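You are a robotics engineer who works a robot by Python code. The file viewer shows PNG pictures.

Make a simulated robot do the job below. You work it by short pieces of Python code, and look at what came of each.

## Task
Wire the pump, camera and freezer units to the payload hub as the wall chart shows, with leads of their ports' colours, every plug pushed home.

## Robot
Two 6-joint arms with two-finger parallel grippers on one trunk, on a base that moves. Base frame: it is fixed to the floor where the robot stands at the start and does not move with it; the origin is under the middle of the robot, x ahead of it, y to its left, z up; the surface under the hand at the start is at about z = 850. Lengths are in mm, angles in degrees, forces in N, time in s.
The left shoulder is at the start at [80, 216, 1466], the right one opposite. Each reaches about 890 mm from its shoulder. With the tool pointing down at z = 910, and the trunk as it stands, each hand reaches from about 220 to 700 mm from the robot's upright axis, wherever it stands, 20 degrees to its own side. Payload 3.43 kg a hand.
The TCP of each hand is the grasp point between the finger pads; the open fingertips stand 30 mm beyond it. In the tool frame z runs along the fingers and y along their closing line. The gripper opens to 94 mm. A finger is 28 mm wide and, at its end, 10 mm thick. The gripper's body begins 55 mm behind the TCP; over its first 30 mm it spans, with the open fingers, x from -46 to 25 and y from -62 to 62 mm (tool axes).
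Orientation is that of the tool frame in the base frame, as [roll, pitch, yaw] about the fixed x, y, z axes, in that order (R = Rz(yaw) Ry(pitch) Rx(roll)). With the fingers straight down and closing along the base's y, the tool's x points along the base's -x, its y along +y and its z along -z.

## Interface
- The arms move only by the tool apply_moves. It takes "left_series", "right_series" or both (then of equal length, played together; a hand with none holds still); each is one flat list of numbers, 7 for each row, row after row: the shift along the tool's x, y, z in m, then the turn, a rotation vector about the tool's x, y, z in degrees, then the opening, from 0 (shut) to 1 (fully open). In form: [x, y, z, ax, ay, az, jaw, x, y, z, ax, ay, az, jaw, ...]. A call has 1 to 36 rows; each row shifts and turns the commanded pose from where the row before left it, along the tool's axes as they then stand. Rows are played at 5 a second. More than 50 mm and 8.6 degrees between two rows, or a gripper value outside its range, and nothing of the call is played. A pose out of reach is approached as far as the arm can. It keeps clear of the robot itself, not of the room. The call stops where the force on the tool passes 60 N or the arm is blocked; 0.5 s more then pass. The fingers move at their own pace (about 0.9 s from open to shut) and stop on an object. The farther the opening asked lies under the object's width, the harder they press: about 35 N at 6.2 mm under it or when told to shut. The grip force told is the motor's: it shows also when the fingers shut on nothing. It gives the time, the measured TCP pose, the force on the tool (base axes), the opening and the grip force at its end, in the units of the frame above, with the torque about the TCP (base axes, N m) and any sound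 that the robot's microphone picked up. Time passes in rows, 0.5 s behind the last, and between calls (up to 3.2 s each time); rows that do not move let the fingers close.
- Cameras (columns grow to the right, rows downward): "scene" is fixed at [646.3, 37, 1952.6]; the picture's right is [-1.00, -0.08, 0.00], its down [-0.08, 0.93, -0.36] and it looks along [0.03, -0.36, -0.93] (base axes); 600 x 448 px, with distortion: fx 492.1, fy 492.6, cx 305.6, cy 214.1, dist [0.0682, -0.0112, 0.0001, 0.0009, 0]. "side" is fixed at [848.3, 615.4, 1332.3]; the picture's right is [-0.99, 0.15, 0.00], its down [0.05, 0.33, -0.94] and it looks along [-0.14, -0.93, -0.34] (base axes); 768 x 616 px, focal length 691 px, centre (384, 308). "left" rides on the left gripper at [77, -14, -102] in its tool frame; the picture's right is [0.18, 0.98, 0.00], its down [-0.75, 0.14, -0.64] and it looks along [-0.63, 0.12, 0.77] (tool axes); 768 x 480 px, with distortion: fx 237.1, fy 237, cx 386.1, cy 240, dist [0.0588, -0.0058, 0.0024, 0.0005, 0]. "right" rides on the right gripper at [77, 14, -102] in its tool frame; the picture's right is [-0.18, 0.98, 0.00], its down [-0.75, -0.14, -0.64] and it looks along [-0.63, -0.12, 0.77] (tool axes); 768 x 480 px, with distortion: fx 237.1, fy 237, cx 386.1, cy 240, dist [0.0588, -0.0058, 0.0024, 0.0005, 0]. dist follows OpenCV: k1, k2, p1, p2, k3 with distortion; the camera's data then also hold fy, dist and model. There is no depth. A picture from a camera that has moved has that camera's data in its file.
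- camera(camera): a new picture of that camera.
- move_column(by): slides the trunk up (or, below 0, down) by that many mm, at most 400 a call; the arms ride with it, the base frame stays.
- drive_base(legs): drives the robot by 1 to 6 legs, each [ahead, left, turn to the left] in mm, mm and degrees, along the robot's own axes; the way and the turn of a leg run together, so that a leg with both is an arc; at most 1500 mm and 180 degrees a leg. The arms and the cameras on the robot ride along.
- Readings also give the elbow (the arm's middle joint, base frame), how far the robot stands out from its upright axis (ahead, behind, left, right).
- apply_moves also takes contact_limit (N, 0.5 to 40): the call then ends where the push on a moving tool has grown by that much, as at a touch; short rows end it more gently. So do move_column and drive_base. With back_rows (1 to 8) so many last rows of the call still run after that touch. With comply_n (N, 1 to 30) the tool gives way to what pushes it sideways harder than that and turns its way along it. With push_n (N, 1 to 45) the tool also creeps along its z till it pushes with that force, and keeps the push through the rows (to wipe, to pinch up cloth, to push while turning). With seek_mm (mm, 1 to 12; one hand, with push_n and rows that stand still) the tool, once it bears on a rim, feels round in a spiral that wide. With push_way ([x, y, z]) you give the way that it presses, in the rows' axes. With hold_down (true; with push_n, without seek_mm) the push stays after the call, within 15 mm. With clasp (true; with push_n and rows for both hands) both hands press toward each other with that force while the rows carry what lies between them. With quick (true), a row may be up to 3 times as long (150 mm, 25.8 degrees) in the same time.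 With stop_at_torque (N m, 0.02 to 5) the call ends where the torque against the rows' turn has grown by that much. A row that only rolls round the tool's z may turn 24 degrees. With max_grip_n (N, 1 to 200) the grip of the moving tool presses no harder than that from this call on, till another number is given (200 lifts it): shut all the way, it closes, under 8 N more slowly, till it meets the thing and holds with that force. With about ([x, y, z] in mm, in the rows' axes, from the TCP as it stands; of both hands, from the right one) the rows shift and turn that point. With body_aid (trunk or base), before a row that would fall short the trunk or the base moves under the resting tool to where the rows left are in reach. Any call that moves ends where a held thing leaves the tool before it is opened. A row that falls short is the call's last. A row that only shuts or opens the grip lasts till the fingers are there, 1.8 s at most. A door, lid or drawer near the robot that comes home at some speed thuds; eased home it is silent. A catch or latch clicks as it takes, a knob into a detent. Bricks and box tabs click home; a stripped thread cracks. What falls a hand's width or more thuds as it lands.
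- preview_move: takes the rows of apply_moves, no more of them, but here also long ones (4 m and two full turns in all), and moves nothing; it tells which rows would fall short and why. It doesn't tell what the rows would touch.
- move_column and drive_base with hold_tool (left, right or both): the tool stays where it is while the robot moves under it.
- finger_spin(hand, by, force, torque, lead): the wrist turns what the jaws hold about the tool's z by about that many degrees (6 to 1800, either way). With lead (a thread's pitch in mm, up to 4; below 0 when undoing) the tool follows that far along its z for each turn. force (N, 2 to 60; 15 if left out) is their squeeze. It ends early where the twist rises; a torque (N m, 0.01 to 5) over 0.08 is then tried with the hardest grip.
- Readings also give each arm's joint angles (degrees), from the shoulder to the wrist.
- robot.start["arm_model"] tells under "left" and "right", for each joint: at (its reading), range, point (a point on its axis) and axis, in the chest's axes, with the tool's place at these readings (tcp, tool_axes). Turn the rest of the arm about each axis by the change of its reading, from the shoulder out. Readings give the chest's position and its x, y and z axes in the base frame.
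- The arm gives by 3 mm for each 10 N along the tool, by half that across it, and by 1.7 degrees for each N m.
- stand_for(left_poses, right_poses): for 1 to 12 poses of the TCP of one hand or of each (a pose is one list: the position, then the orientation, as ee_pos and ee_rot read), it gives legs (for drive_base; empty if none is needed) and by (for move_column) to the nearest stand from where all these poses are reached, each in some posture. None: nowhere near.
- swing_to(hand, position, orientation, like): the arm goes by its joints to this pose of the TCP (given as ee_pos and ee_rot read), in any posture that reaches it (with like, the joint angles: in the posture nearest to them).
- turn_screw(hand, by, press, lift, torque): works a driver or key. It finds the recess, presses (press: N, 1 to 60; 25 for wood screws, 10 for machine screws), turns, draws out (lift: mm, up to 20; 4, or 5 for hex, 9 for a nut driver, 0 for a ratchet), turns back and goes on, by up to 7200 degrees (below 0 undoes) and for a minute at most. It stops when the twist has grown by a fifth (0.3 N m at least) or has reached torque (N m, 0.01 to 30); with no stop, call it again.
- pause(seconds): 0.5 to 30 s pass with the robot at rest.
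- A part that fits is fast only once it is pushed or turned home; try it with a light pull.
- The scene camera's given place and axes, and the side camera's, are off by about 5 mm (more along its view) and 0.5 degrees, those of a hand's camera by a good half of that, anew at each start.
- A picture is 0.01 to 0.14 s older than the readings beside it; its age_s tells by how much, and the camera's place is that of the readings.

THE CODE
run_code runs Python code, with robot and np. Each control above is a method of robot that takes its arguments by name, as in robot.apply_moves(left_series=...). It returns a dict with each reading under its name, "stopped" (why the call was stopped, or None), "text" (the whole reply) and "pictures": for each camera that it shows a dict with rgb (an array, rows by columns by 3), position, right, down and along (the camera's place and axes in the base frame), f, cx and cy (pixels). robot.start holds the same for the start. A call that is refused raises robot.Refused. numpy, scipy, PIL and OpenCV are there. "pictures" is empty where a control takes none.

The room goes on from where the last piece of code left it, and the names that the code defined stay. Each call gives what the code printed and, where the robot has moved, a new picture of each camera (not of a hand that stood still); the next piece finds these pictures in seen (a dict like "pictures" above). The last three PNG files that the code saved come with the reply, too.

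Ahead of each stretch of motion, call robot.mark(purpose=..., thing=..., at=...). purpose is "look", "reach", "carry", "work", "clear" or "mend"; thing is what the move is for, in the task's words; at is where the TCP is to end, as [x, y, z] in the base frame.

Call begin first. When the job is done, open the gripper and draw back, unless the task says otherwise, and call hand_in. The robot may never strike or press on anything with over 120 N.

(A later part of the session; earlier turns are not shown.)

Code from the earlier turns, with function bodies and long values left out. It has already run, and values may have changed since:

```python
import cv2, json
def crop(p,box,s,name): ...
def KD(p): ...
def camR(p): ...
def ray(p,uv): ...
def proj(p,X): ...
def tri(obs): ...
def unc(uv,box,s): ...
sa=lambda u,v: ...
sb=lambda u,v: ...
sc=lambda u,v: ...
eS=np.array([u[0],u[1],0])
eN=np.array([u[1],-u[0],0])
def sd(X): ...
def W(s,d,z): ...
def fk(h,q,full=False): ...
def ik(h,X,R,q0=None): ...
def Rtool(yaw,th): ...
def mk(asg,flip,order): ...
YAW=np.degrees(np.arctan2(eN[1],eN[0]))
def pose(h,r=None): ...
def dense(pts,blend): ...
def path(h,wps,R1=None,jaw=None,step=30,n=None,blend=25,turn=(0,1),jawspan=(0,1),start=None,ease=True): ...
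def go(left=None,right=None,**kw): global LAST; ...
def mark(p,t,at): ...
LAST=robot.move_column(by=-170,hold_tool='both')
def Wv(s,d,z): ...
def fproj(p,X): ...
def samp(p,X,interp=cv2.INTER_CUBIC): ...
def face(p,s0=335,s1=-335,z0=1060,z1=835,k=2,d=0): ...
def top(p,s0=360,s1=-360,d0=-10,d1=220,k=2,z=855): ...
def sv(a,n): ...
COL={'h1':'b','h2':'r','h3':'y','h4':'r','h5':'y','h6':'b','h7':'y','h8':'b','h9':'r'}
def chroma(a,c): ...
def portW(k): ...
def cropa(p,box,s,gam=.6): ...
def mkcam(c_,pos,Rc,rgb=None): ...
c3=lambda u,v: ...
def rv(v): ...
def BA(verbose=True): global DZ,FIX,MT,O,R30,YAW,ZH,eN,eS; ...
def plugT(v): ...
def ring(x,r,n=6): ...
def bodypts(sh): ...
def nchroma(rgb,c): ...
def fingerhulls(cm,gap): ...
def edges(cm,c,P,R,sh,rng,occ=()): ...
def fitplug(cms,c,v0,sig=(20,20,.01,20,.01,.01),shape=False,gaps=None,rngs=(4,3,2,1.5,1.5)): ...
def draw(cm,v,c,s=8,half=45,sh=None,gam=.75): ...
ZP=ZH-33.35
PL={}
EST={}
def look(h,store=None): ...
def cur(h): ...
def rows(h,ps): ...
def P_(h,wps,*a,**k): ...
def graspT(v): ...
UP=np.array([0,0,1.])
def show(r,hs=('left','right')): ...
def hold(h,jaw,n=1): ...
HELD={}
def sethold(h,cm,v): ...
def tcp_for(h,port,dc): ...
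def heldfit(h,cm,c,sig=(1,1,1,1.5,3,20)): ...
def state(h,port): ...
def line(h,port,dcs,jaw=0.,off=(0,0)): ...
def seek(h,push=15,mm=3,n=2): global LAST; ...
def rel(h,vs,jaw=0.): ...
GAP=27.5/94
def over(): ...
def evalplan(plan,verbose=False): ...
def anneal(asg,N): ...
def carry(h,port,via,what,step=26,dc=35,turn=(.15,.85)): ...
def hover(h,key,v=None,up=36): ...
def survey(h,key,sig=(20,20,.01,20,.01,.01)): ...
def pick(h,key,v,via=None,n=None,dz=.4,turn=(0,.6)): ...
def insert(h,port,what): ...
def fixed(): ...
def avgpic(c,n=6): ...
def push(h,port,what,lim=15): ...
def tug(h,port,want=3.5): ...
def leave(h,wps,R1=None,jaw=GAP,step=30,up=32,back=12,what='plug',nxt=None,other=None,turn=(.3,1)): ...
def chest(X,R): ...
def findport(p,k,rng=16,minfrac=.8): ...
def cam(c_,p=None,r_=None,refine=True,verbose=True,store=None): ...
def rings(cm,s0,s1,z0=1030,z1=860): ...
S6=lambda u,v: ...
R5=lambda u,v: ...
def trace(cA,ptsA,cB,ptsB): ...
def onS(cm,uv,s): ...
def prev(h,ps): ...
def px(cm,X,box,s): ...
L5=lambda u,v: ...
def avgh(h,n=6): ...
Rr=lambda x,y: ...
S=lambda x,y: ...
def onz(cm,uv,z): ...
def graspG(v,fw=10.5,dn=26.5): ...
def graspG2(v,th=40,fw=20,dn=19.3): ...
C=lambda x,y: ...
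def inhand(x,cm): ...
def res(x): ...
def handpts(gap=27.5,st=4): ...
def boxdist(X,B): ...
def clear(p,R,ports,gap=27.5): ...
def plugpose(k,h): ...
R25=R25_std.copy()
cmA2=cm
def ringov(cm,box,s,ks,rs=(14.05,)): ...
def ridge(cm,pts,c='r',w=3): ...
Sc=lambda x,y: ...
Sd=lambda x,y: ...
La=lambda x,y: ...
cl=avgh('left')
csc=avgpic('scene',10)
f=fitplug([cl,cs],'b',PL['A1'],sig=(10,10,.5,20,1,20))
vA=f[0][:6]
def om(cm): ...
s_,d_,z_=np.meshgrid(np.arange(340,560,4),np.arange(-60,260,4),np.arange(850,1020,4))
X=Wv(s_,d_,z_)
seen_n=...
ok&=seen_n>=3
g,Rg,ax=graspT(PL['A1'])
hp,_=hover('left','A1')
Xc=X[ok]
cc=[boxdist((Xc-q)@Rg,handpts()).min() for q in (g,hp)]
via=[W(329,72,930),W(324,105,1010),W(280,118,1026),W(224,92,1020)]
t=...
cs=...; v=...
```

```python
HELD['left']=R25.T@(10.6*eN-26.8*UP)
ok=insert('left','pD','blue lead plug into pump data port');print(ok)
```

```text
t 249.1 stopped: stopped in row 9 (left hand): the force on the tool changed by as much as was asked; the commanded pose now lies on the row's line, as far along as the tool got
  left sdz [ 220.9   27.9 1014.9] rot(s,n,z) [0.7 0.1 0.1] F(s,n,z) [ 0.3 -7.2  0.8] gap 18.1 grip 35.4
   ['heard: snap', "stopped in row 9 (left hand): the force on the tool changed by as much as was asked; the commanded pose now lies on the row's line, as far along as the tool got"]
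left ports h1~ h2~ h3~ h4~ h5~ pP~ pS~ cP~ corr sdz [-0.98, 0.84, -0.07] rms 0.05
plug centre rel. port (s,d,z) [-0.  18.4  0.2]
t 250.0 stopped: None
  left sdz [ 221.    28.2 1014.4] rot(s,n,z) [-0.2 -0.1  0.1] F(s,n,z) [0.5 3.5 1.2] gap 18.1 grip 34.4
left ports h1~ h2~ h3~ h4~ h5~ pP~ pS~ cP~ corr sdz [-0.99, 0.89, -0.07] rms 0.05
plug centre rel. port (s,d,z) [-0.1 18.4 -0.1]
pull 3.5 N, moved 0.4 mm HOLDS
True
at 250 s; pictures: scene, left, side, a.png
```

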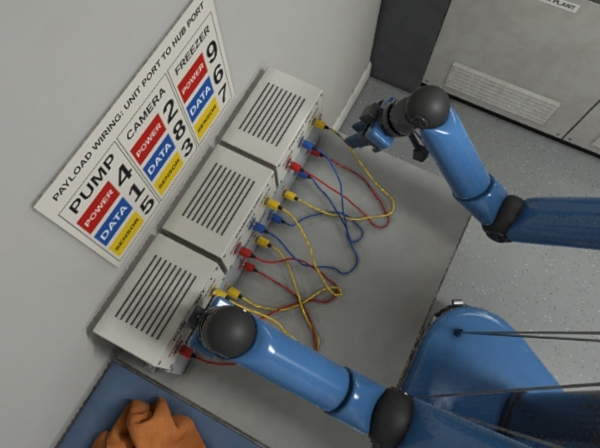

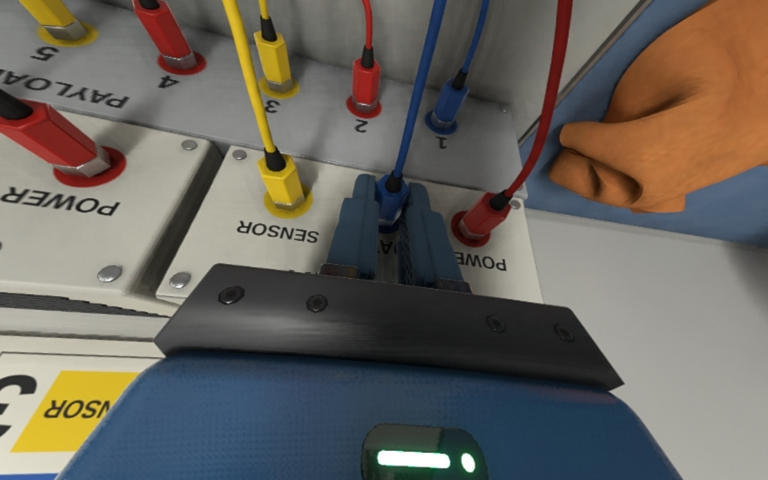

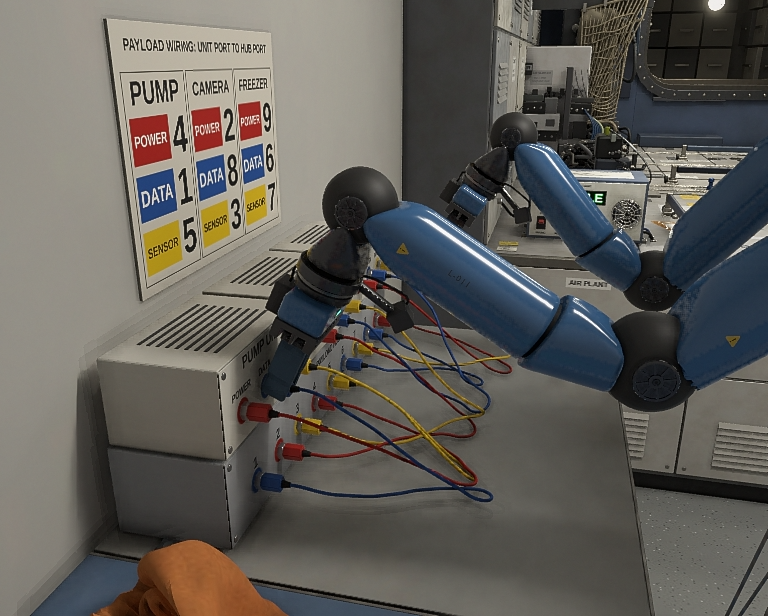

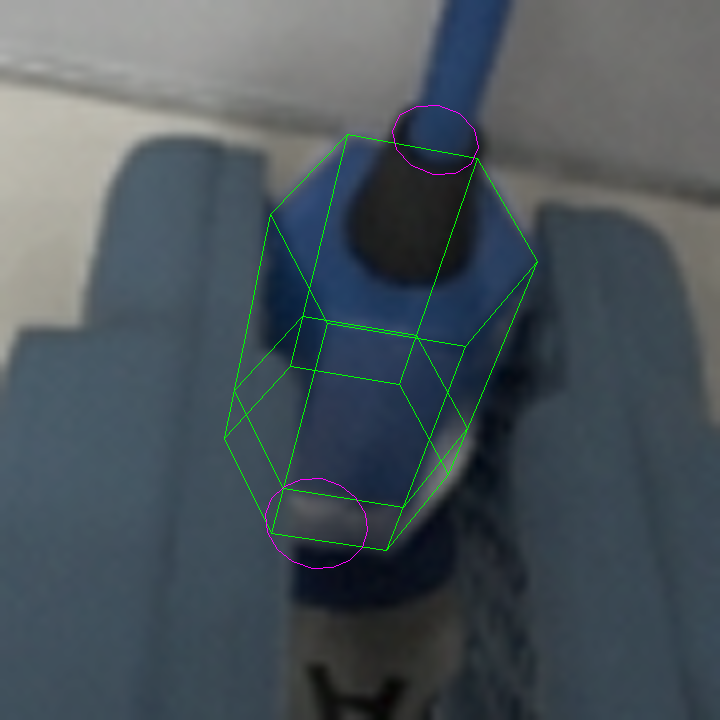

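```python
crV=avgh('right',10)
p,R=cur('left');endL=W(215,160,1095);endR=W(-268,170,1095);Rf=Rtool(YAW,42)
psL=P_('left',[p+32*UP-12*eN,endL],Rf,GAP*1.6,n=7,turn=(.15,1),jawspan=(.5,1));psR=P_('right',[endR],Rf,GAP*1.6,n=7)
t=robot.preview_move(left_series=rows('left',psL),right_series=rows('right',psR))['text'];print(t)
if 'every row' in t:
    mark('clear','blue lead plug in pump data port',endL)
    go(left=[(p+1.5*eN,R,GAP)]);p,R=cur('left')
    psL=P_('left',[p+32*UP-12*eN,endL],Rf,GAP*1.6,n=7,turn=(.15,1),jawspan=(.5,1))
    go(left=psL,right=psR)
    cl=avgh('left',10);cr=avgh('right',10);cs=avgpic('side',12);csc=avgpic('scene',12)
    sv(cropa(cs,(220,250,540,540),4.5,.7),'a.png');sv(cropa(csc,(150,90,420,420),4,.7),'b.png')
```

```text
right ports h4~ h5~ h6~ h7~ h8~ h9~ cD~ cS~ fP~ fS~ corr sdz [0.09, 1.39, -0.04] rms 0.04
every row is in reach
t 250.8 stopped: None
  left sdz [ 220.8   28.8 1014.4] rot(s,n,z) [-0.3 -0.1  0.6] F(s,n,z) [-0.2  0.1 -0.6] gap 28.0 grip 0.1
t 252.8 stopped: None
  left sdz [ 215.6  160.9 1093.8] rot(s,n,z) [-16.7   0.2  -0.3] F(s,n,z) [0.3 0.8 0.8] gap 43.4 grip 0.1
  right sdz [-269.   169.1 1094.7] rot(s,n,z) [-17.    0.3   0. ] F(s,n,z) [ 1.5 -0.1  0.5] gap 43.9 grip 0.0
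left ports h1~ h2~ h3~ h4~ h5~ h7~ pP~ pD~ pS~ cP~ cD~ cS~ corr sdz [-0.98, 0.96, 0.63] rms 0.05
right ports h3~ h4~ h5~ h6~ h7~ h9~ cP~ cD~ cS~ fP~ fD~ fS~ corr sdz [0.22, 1.75, -1.43] rms 0.05
at 253 s; pictures: scene, right, left, side, a.png, b.png
```

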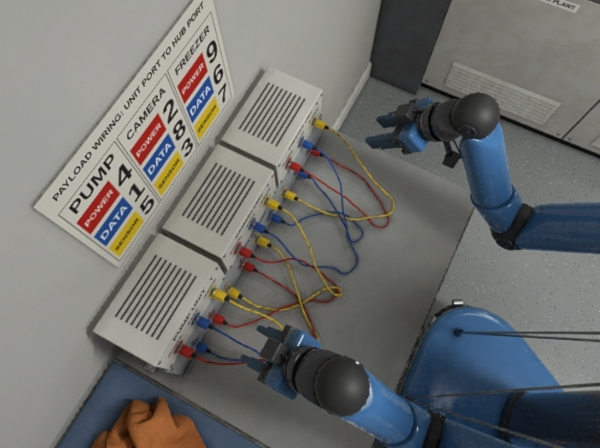

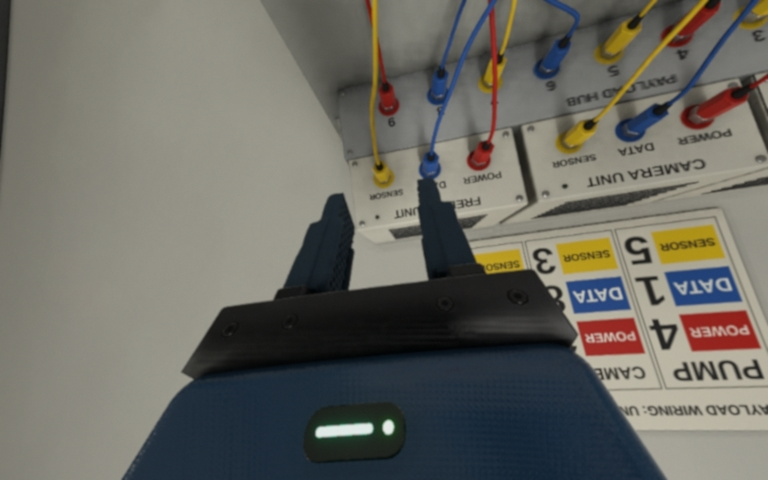

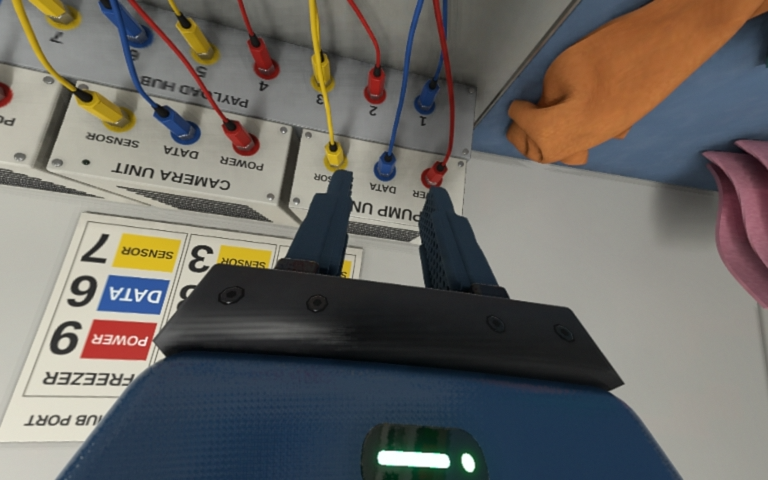

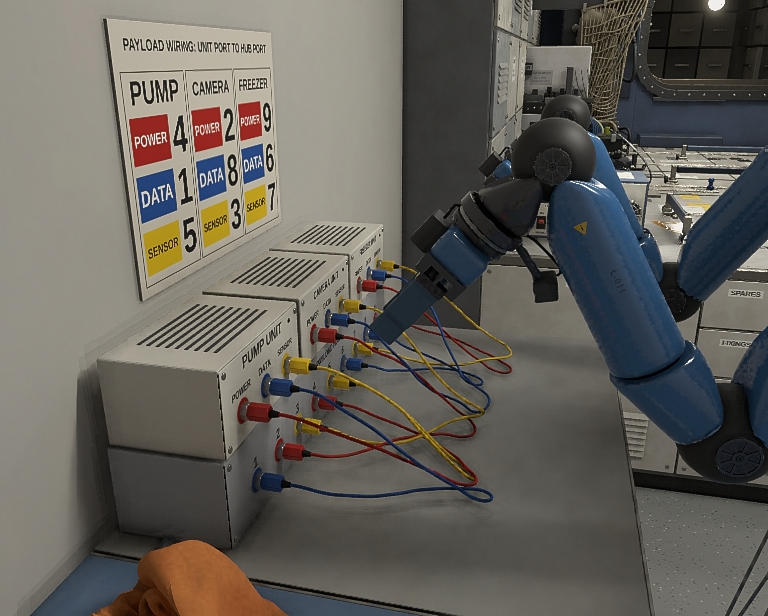

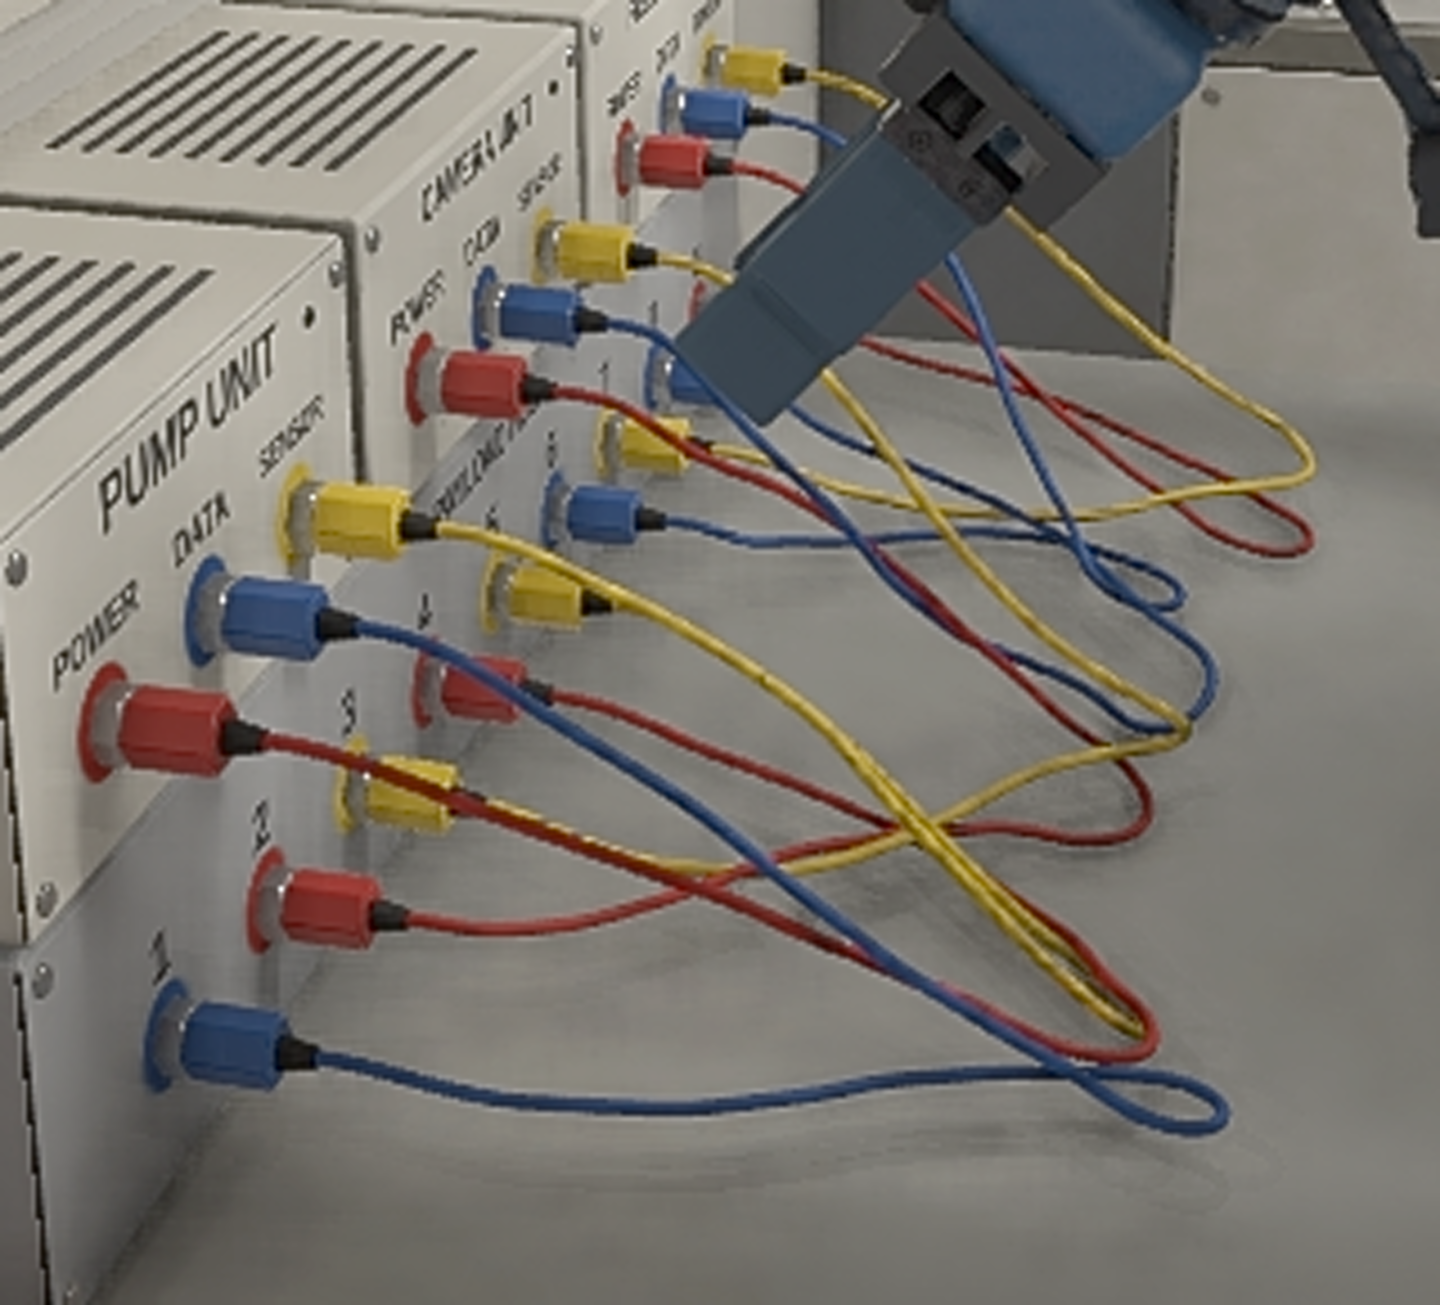

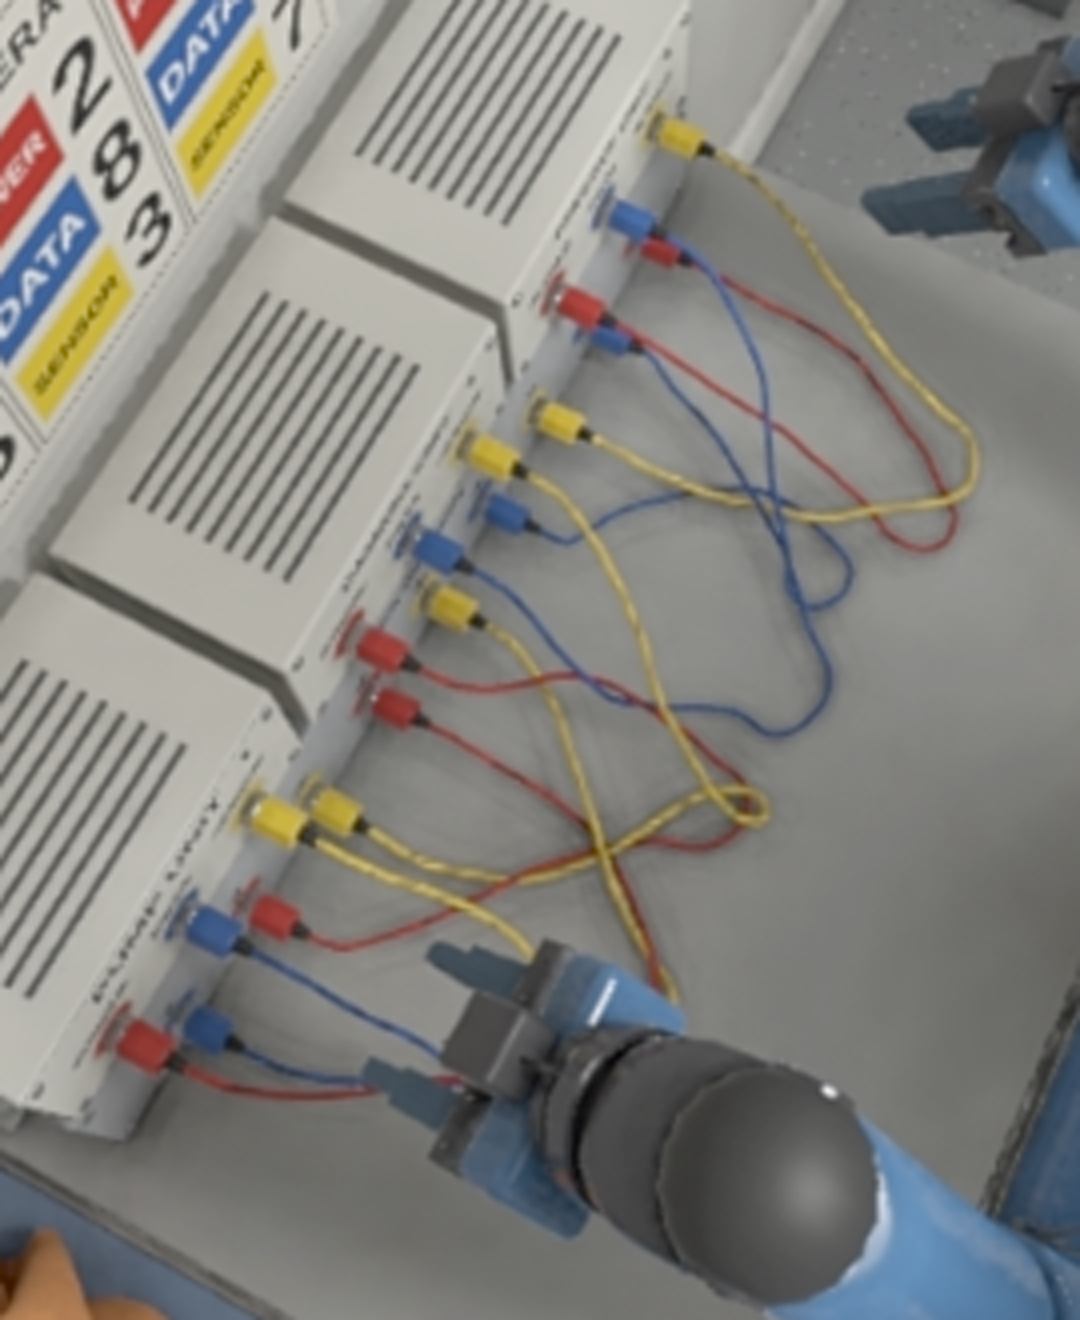

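```python
tiles=[]
for k in ['h%d'%i for i in range(1,10)]+['pP','pD','pS','cP','cD','cS','fP','fD','fS']:
    q=sd(portW(k));best=None
    cams=[c_ for c_ in (cl,cr,crV,cs,csc) if (lambda u:25<u[0]<c_['rgb'].shape[1]-25 and 25<u[1]<c_['rgb'].shape[0]-25)(fproj(c_,W(q[0],19,q[2])))]
    for r0 in (0,20,40):
        f=fitplug(cams,COL[k],[q[0],19,q[2],0,0,r0],sig=(.3,5,.3,.5,.5,20),rngs=(2.5,2,1.5))
        if f and (best is None or f[1]<best[1]): best=f
    print(k,COL[k],'centre d %.1f'%best[0][1],'rms %.2f'%best[1],best[2])
    c_=csc if k in('h8','h9') else cs
    t_=draw(c_,[q[0],18.8,q[2],0,0,best[0][5]],COL[k],half=26,s=5).copy();cv2.putText(t_,k,(5,25),0,.8,(255,255,255),2);tiles.append(t_)
sv(np.vstack([np.hstack(tiles[i:i+6]) for i in (0,6,12)]),'a.png')
sv(cropa(crV,(360,20,768,240),3.6,.7),'b.png')
```

```text
h1 b centre d 18.6 rms 0.30 109
h2 r centre d 19.1 rms 0.29 103
h3 y centre d 19.7 rms 0.53 94
h4 r centre d 19.1 rms 0.51 103
h5 y centre d 18.9 rms 0.45 265
h6 b centre d 18.9 rms 0.37 178
h7 y centre d 19.6 rms 0.47 129
h8 b centre d 20.0 rms 0.57 124
h9 r centre d 19.5 rms 0.56 98
pP r centre d 18.6 rms 0.54 109
pD b centre d 18.7 rms 0.46 97
pS y centre d 19.2 rms 0.53 94
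cP r centre d 20.4 rms 0.44 191
cD b centre d 19.0 rms 0.70 274
cS y centre d 18.9 rms 0.37 247
fP r centre d 18.9 rms 0.65 130
fD b centre d 18.7 rms 0.71 109
fS y centre d 19.4 rms 0.53 87
at 253 s; pictures: a.png, b.png
```

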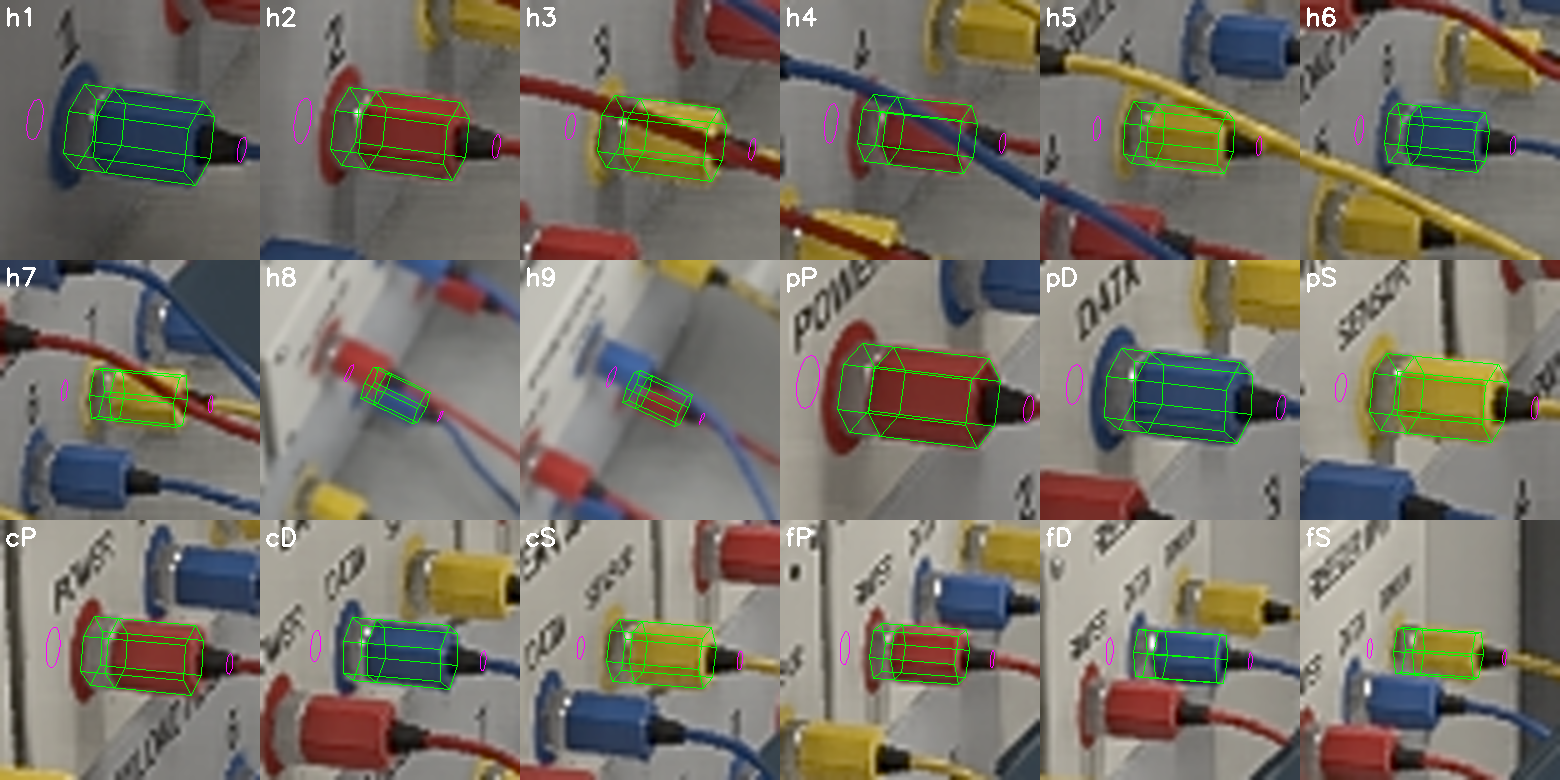

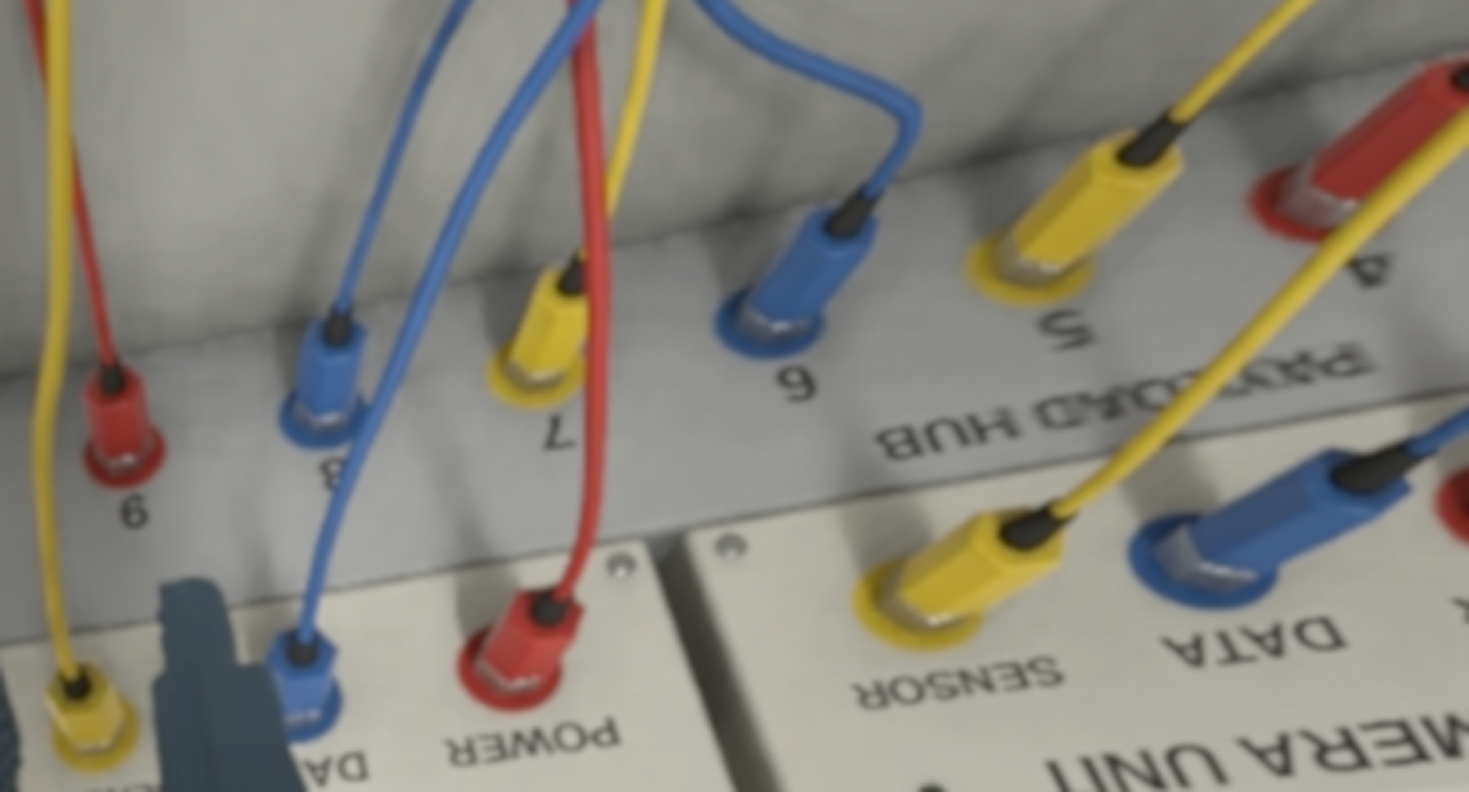

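```python
cs=avgpic('side',30);csc=avgpic('scene',20)
def strip(cm,k,S=14):
    q=sd(portW(k));o=sd(cm['position']);w=np.array([o[0]-q[0],o[2]-q[2]]);w/=np.linalg.norm(w);u=np.array([-w[1],w[0]])
    d_,t_=np.meshgrid(np.arange(-8,48,1/S),np.arange(-15,15,1/S))
    a=samp(cm,Wv(q[0]+t_*u[0],d_,q[2]+t_*u[1]));a=(255*(a/255.)**.7).astype(np.uint8).copy()
    for dd in (0,18.8+20.75): cv2.line(a,(int((dd+8)*S),0),(int((dd+8)*S),a.shape[0]),(0,255,0),1)
    cv2.putText(a,k,(5,25),0,.8,(255,255,255),2);return a
ks=['cP','cD','cS','pS','h2','h4','h5','h6','fP']
sv(np.vstack([np.hstack([strip(cs,k,9) for k in ks[i:i+3]]) for i in (0,3,6)]),'a.png')
ks=['cP','cD','pS','h3','h4','h6','h7','h8','h9','fP','fD','fS']
sv(np.vstack([np.hstack([strip(csc,k,9) for k in ks[i:i+3]]) for i in (0,3,6,9)]),'b.png')
sv(np.vstack([np.hstack([strip(c_,k,9) for k in ks_]) for c_,ks_ in ((cl,['cP','cD','cS']),(cr,['cP','cD','cS']))]),'c.png')
```

```text
at 253 s; pictures: a.png, b.png, c.png
```

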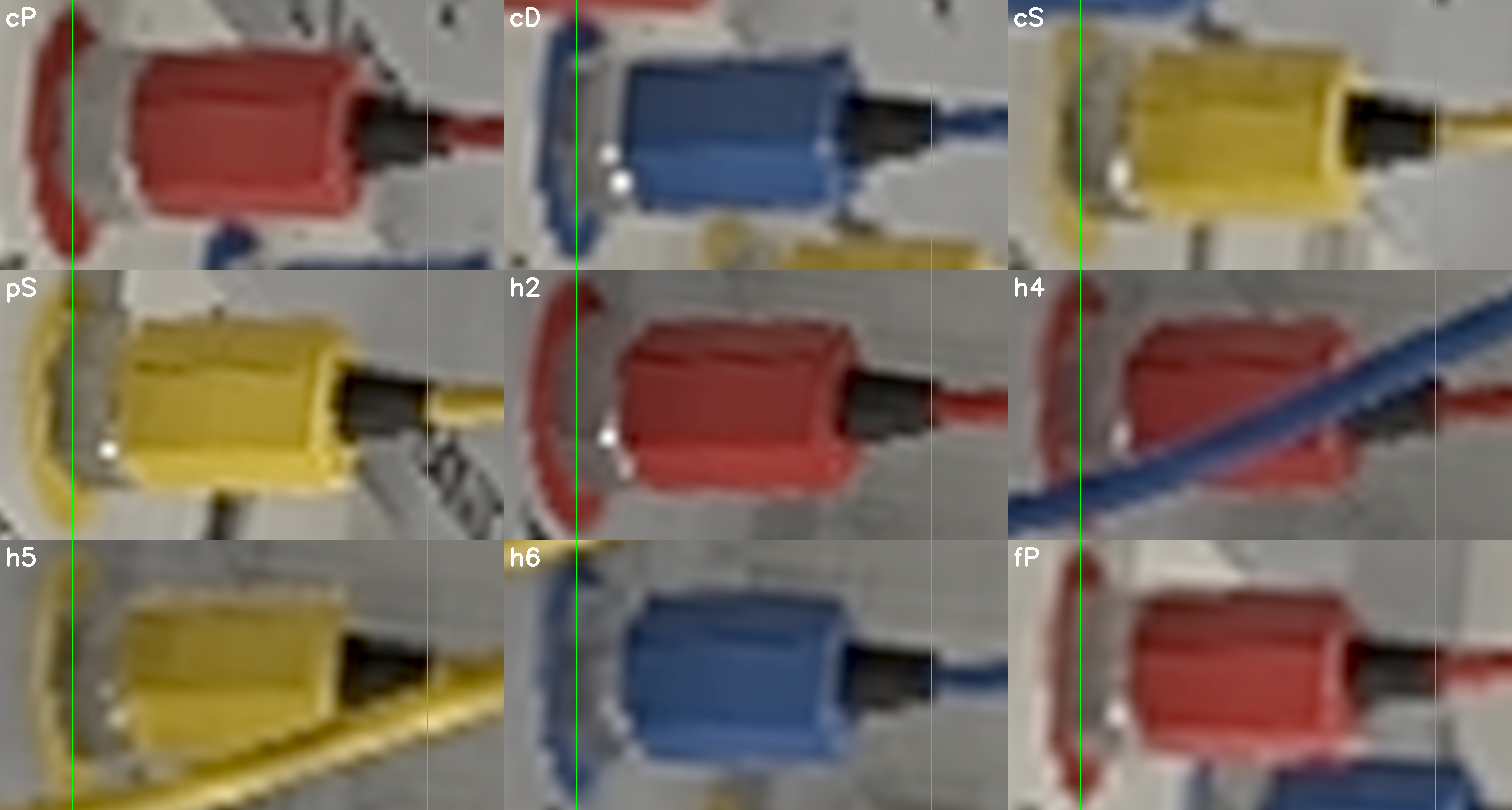

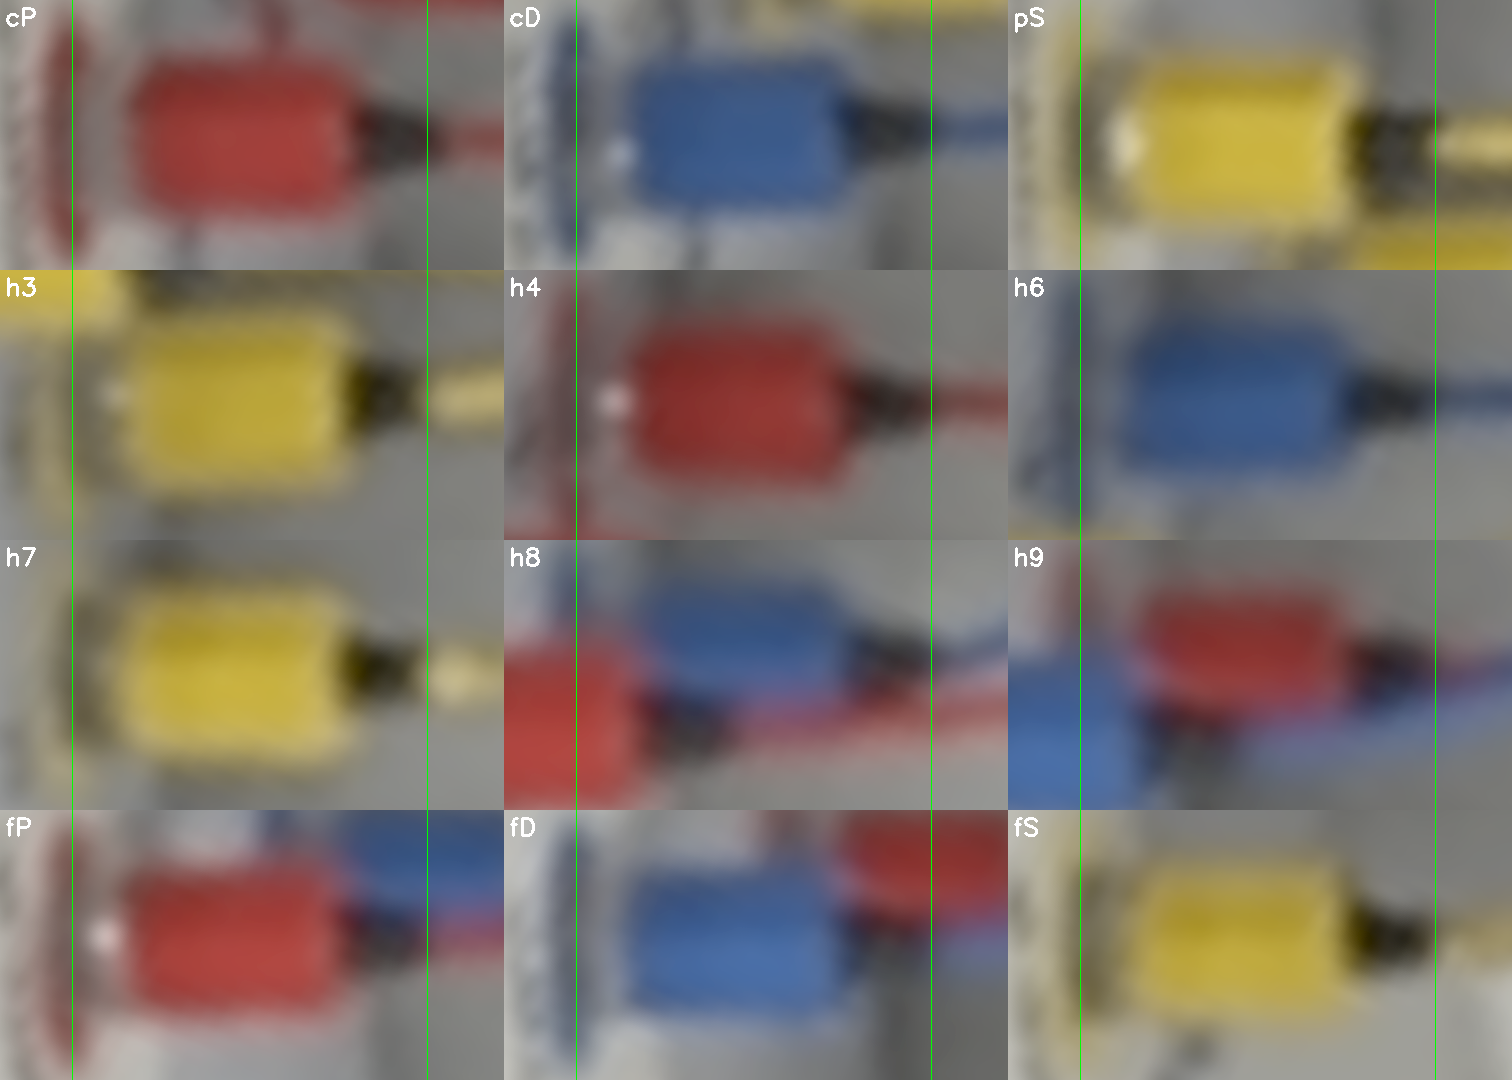

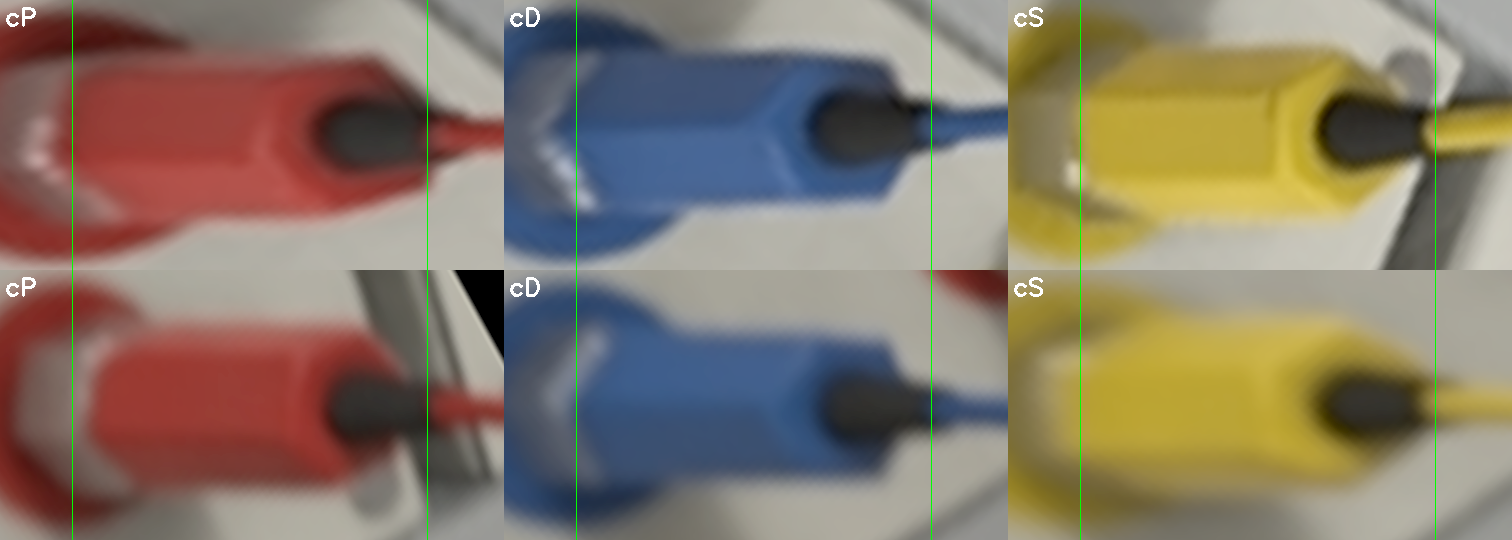

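```python
sv(np.hstack([strip(crV,k,9) for k in ['h7','h8','h9']]),'c.png')
HELD['left']=R25.T@(10.5*eN-26.6*UP)
g=tcp_for('left','cP',20.4);hp=g+30*UP-10*eN
cl=look('left');mark('mend','red lead plug in camera power port, press home again',g)
ps=P_('left',[W(85,75,1070),hp],R25,GAP,step=32,turn=(.3,1))
t=robot.preview_move(left_series=rows('left',ps))['text'];print(t)
if 'every row' in t:
    go(left=ps)
    cl=avgh('left');EST['left']=(LAST['time'],cl['tcp'],cl['R']);cs=avgpic('side',30)
    best=min((fitplug([cl],'r',[60,20,987.7,0,0,r0],sig=(.3,5,.3,.5,.5,20),gaps=[LAST['left_finger_gap']],rngs=(2.5,2,1.5)) for r0 in (0,20,40)),key=lambda f:f[1]);print(best)
    sv(draw(cl,best[0][:6],'r',half=45,s=8),'a.png')
    ks=['h6','h7','h8','h9','fD','fS']
    sv(np.vstack([np.hstack([strip(cs,k,9) for k in ks[i:i+3]]) for i in (0,3)]),'b.png')
```

```text
left ports h1~ h2~ h3~ h4~ h5~ h7~ pP~ pD~ pS~ cP~ cD~ cS~ corr sdz [-0.98, 0.96, 0.64] rms 0.05
every row is in reach
t 255.7 stopped: None
  left sdz [  59.2   40.  1046.6] rot(s,n,z) [-0.2 -0.2  0.1] F(s,n,z) [-0.4  0.7 -0.1] gap 27.8 grip 0.0
left ports h2~ h3~ h4~ h5~ h6~ h7~ h8~ pP~ pD~ pS~ cP~ cD~ cS~ fP~ corr sdz [0.19, 0.86, -0.47] rms 0.06
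(array([ 59.4,  20.4, 987.5,  -1.9,  -0.2,  46.4,   9.3,  21.5]), 0.5452196217007286, 76)
at 256 s; pictures: scene, left, side, c.png, a.png, b.png
```

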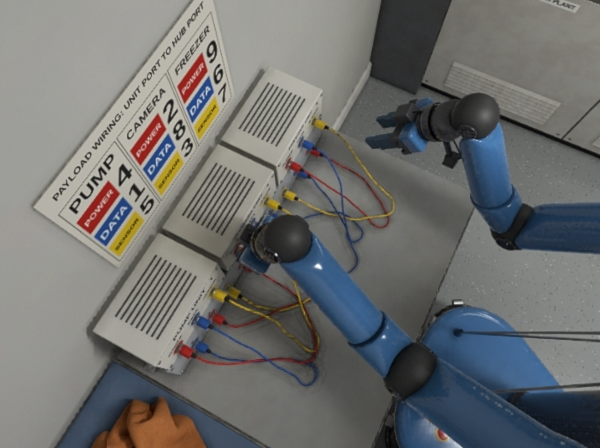

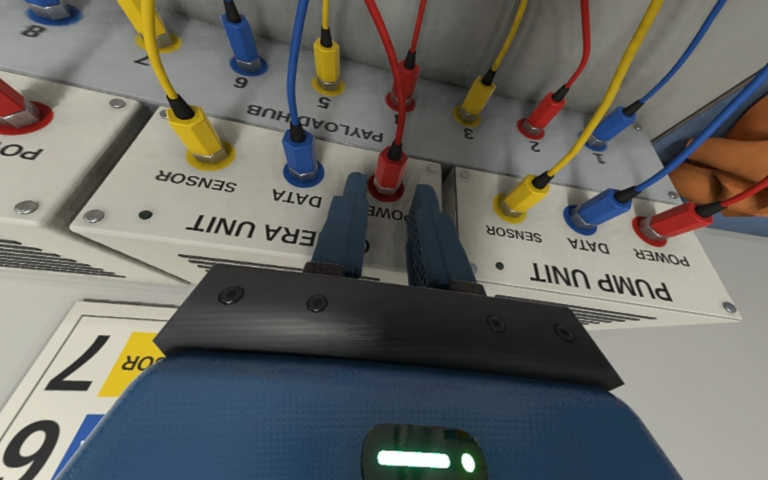

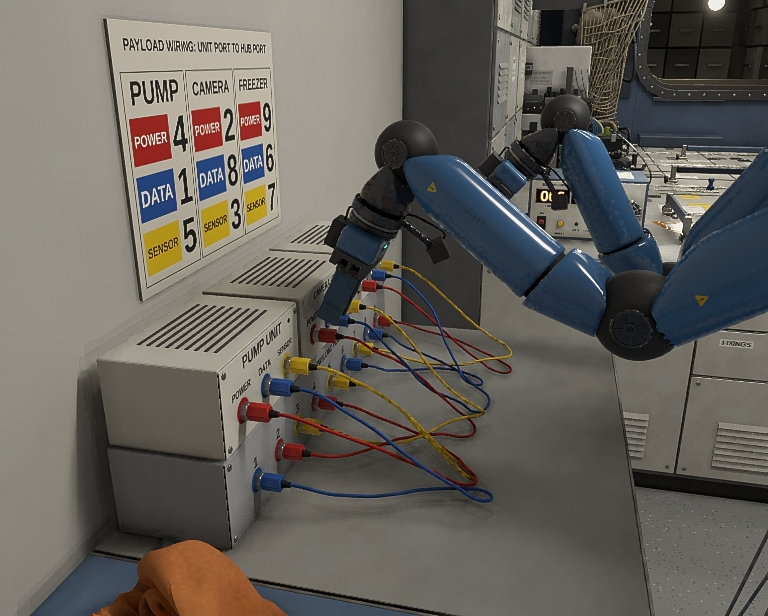

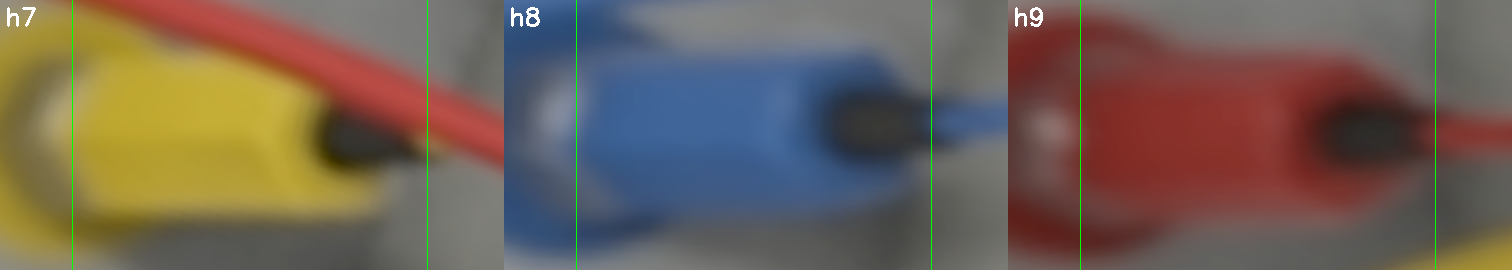

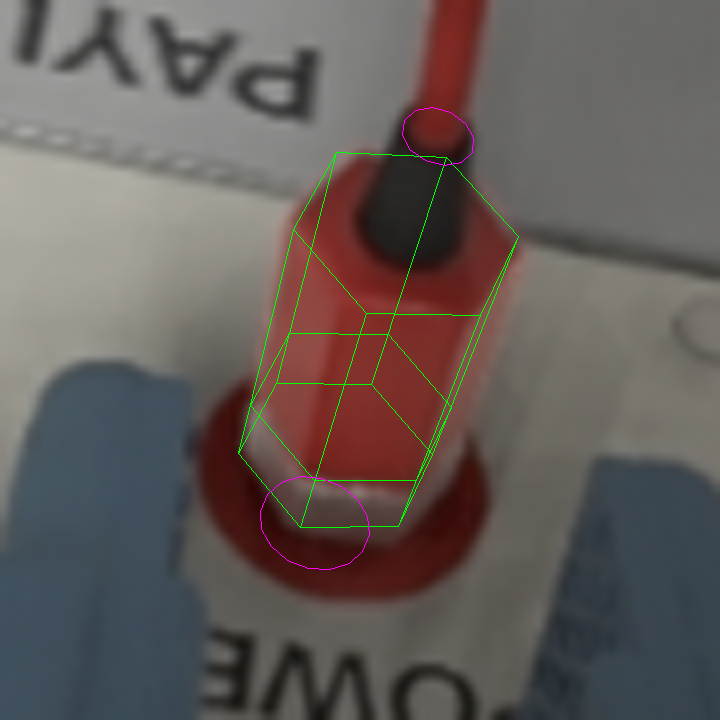

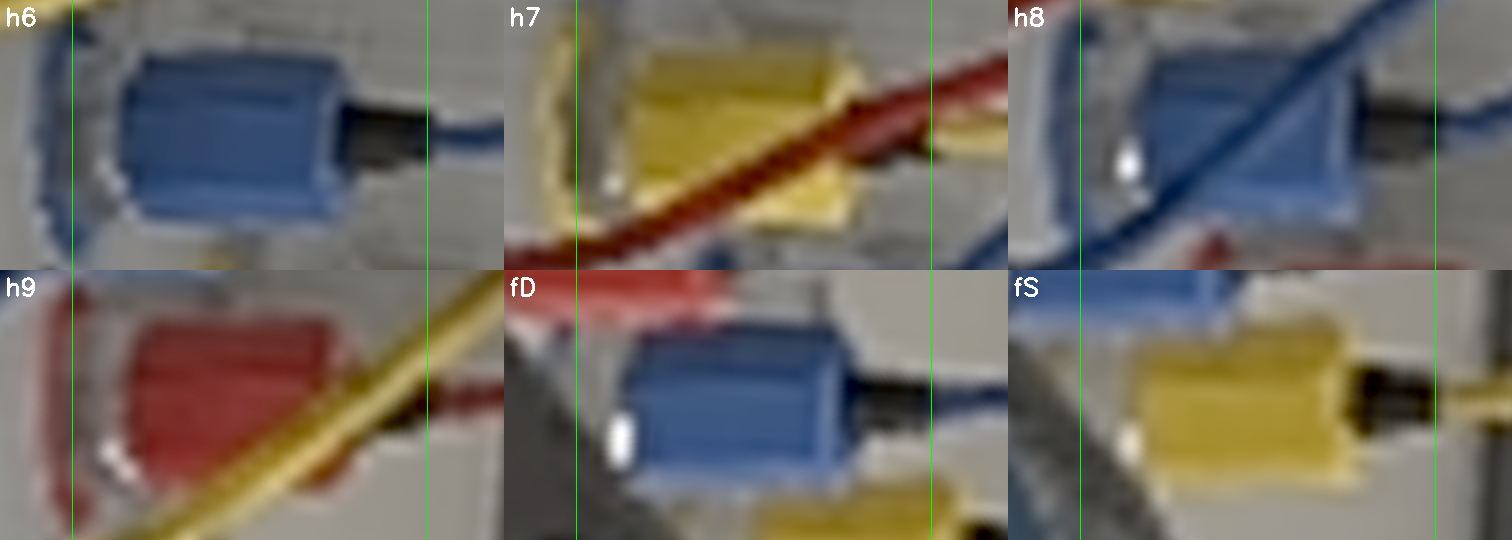

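```python
g=tcp_for('left','cP',20.3)-.3*eS
go(left=P_('left',[g+12*UP-3*eN,g],R25,GAP,n=4,blend=6)+[(g,R25,GAP),(g,R25,0.)])
cm=look('left');HELD['left']=cm['R'].T@(W(60,20.4,987.7)-cm['tcp']);print(np.array([eS,eN,UP])@(R25@HELD['left']))
F=np.array(LAST['left_force']);c_=np.clip(F@eS/5,-.8,.8)*eS+np.clip(F[2]/6,-.5,.5)*UP
mark('work','red lead plug in camera power port, press home',tcp_for('left','cP',18.7))
go(left=rel('left',[c_+x*eN for x in (1,2.5,4,5.5,7,8)]),contact_limit=12)
cm,q=state('left','cP')
```

```text
t 257.5 stopped: None
  left sdz [  61.2   28.4 1014.7] rot(s,n,z) [-0.  -0.2  0. ] F(s,n,z) [-0.8  0.2 -0.1] gap 18.3 grip 35.0
left ports h2~ h3~ h4~ h5~ h6~ h7~ pP~ pD~ pS~ cD~ cS~ corr sdz [-0.92, 1.38, -0.32] rms 0.05
[ -0.2   9.4 -26.7]
t 259.3 stopped: stopped in row 6 (left hand): the force on the tool changed by as much as was asked; the commanded pose now lies on the row's line, as far along as the tool got
  left sdz [  60.8   27.8 1015.2] rot(s,n,z) [0.8 0.2 0.2] F(s,n,z) [ 1.1 -5.2  1.6] gap 18.3 grip 34.9
   ["stopped in row 6 (left hand): the force on the tool changed by as much as was asked; the commanded pose now lies on the row's line, as far along as the tool got"]
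left ports h2~ h3~ h4~ h5~ h6~ h7~ pP~ pD~ pS~ cD~ cS~ corr sdz [-0.87, 0.08, -0.32] rms 0.05
plug centre rel. port (s,d,z) [-0.2 18.9  0.4]
at 259 s; pictures: scene, left, side
```

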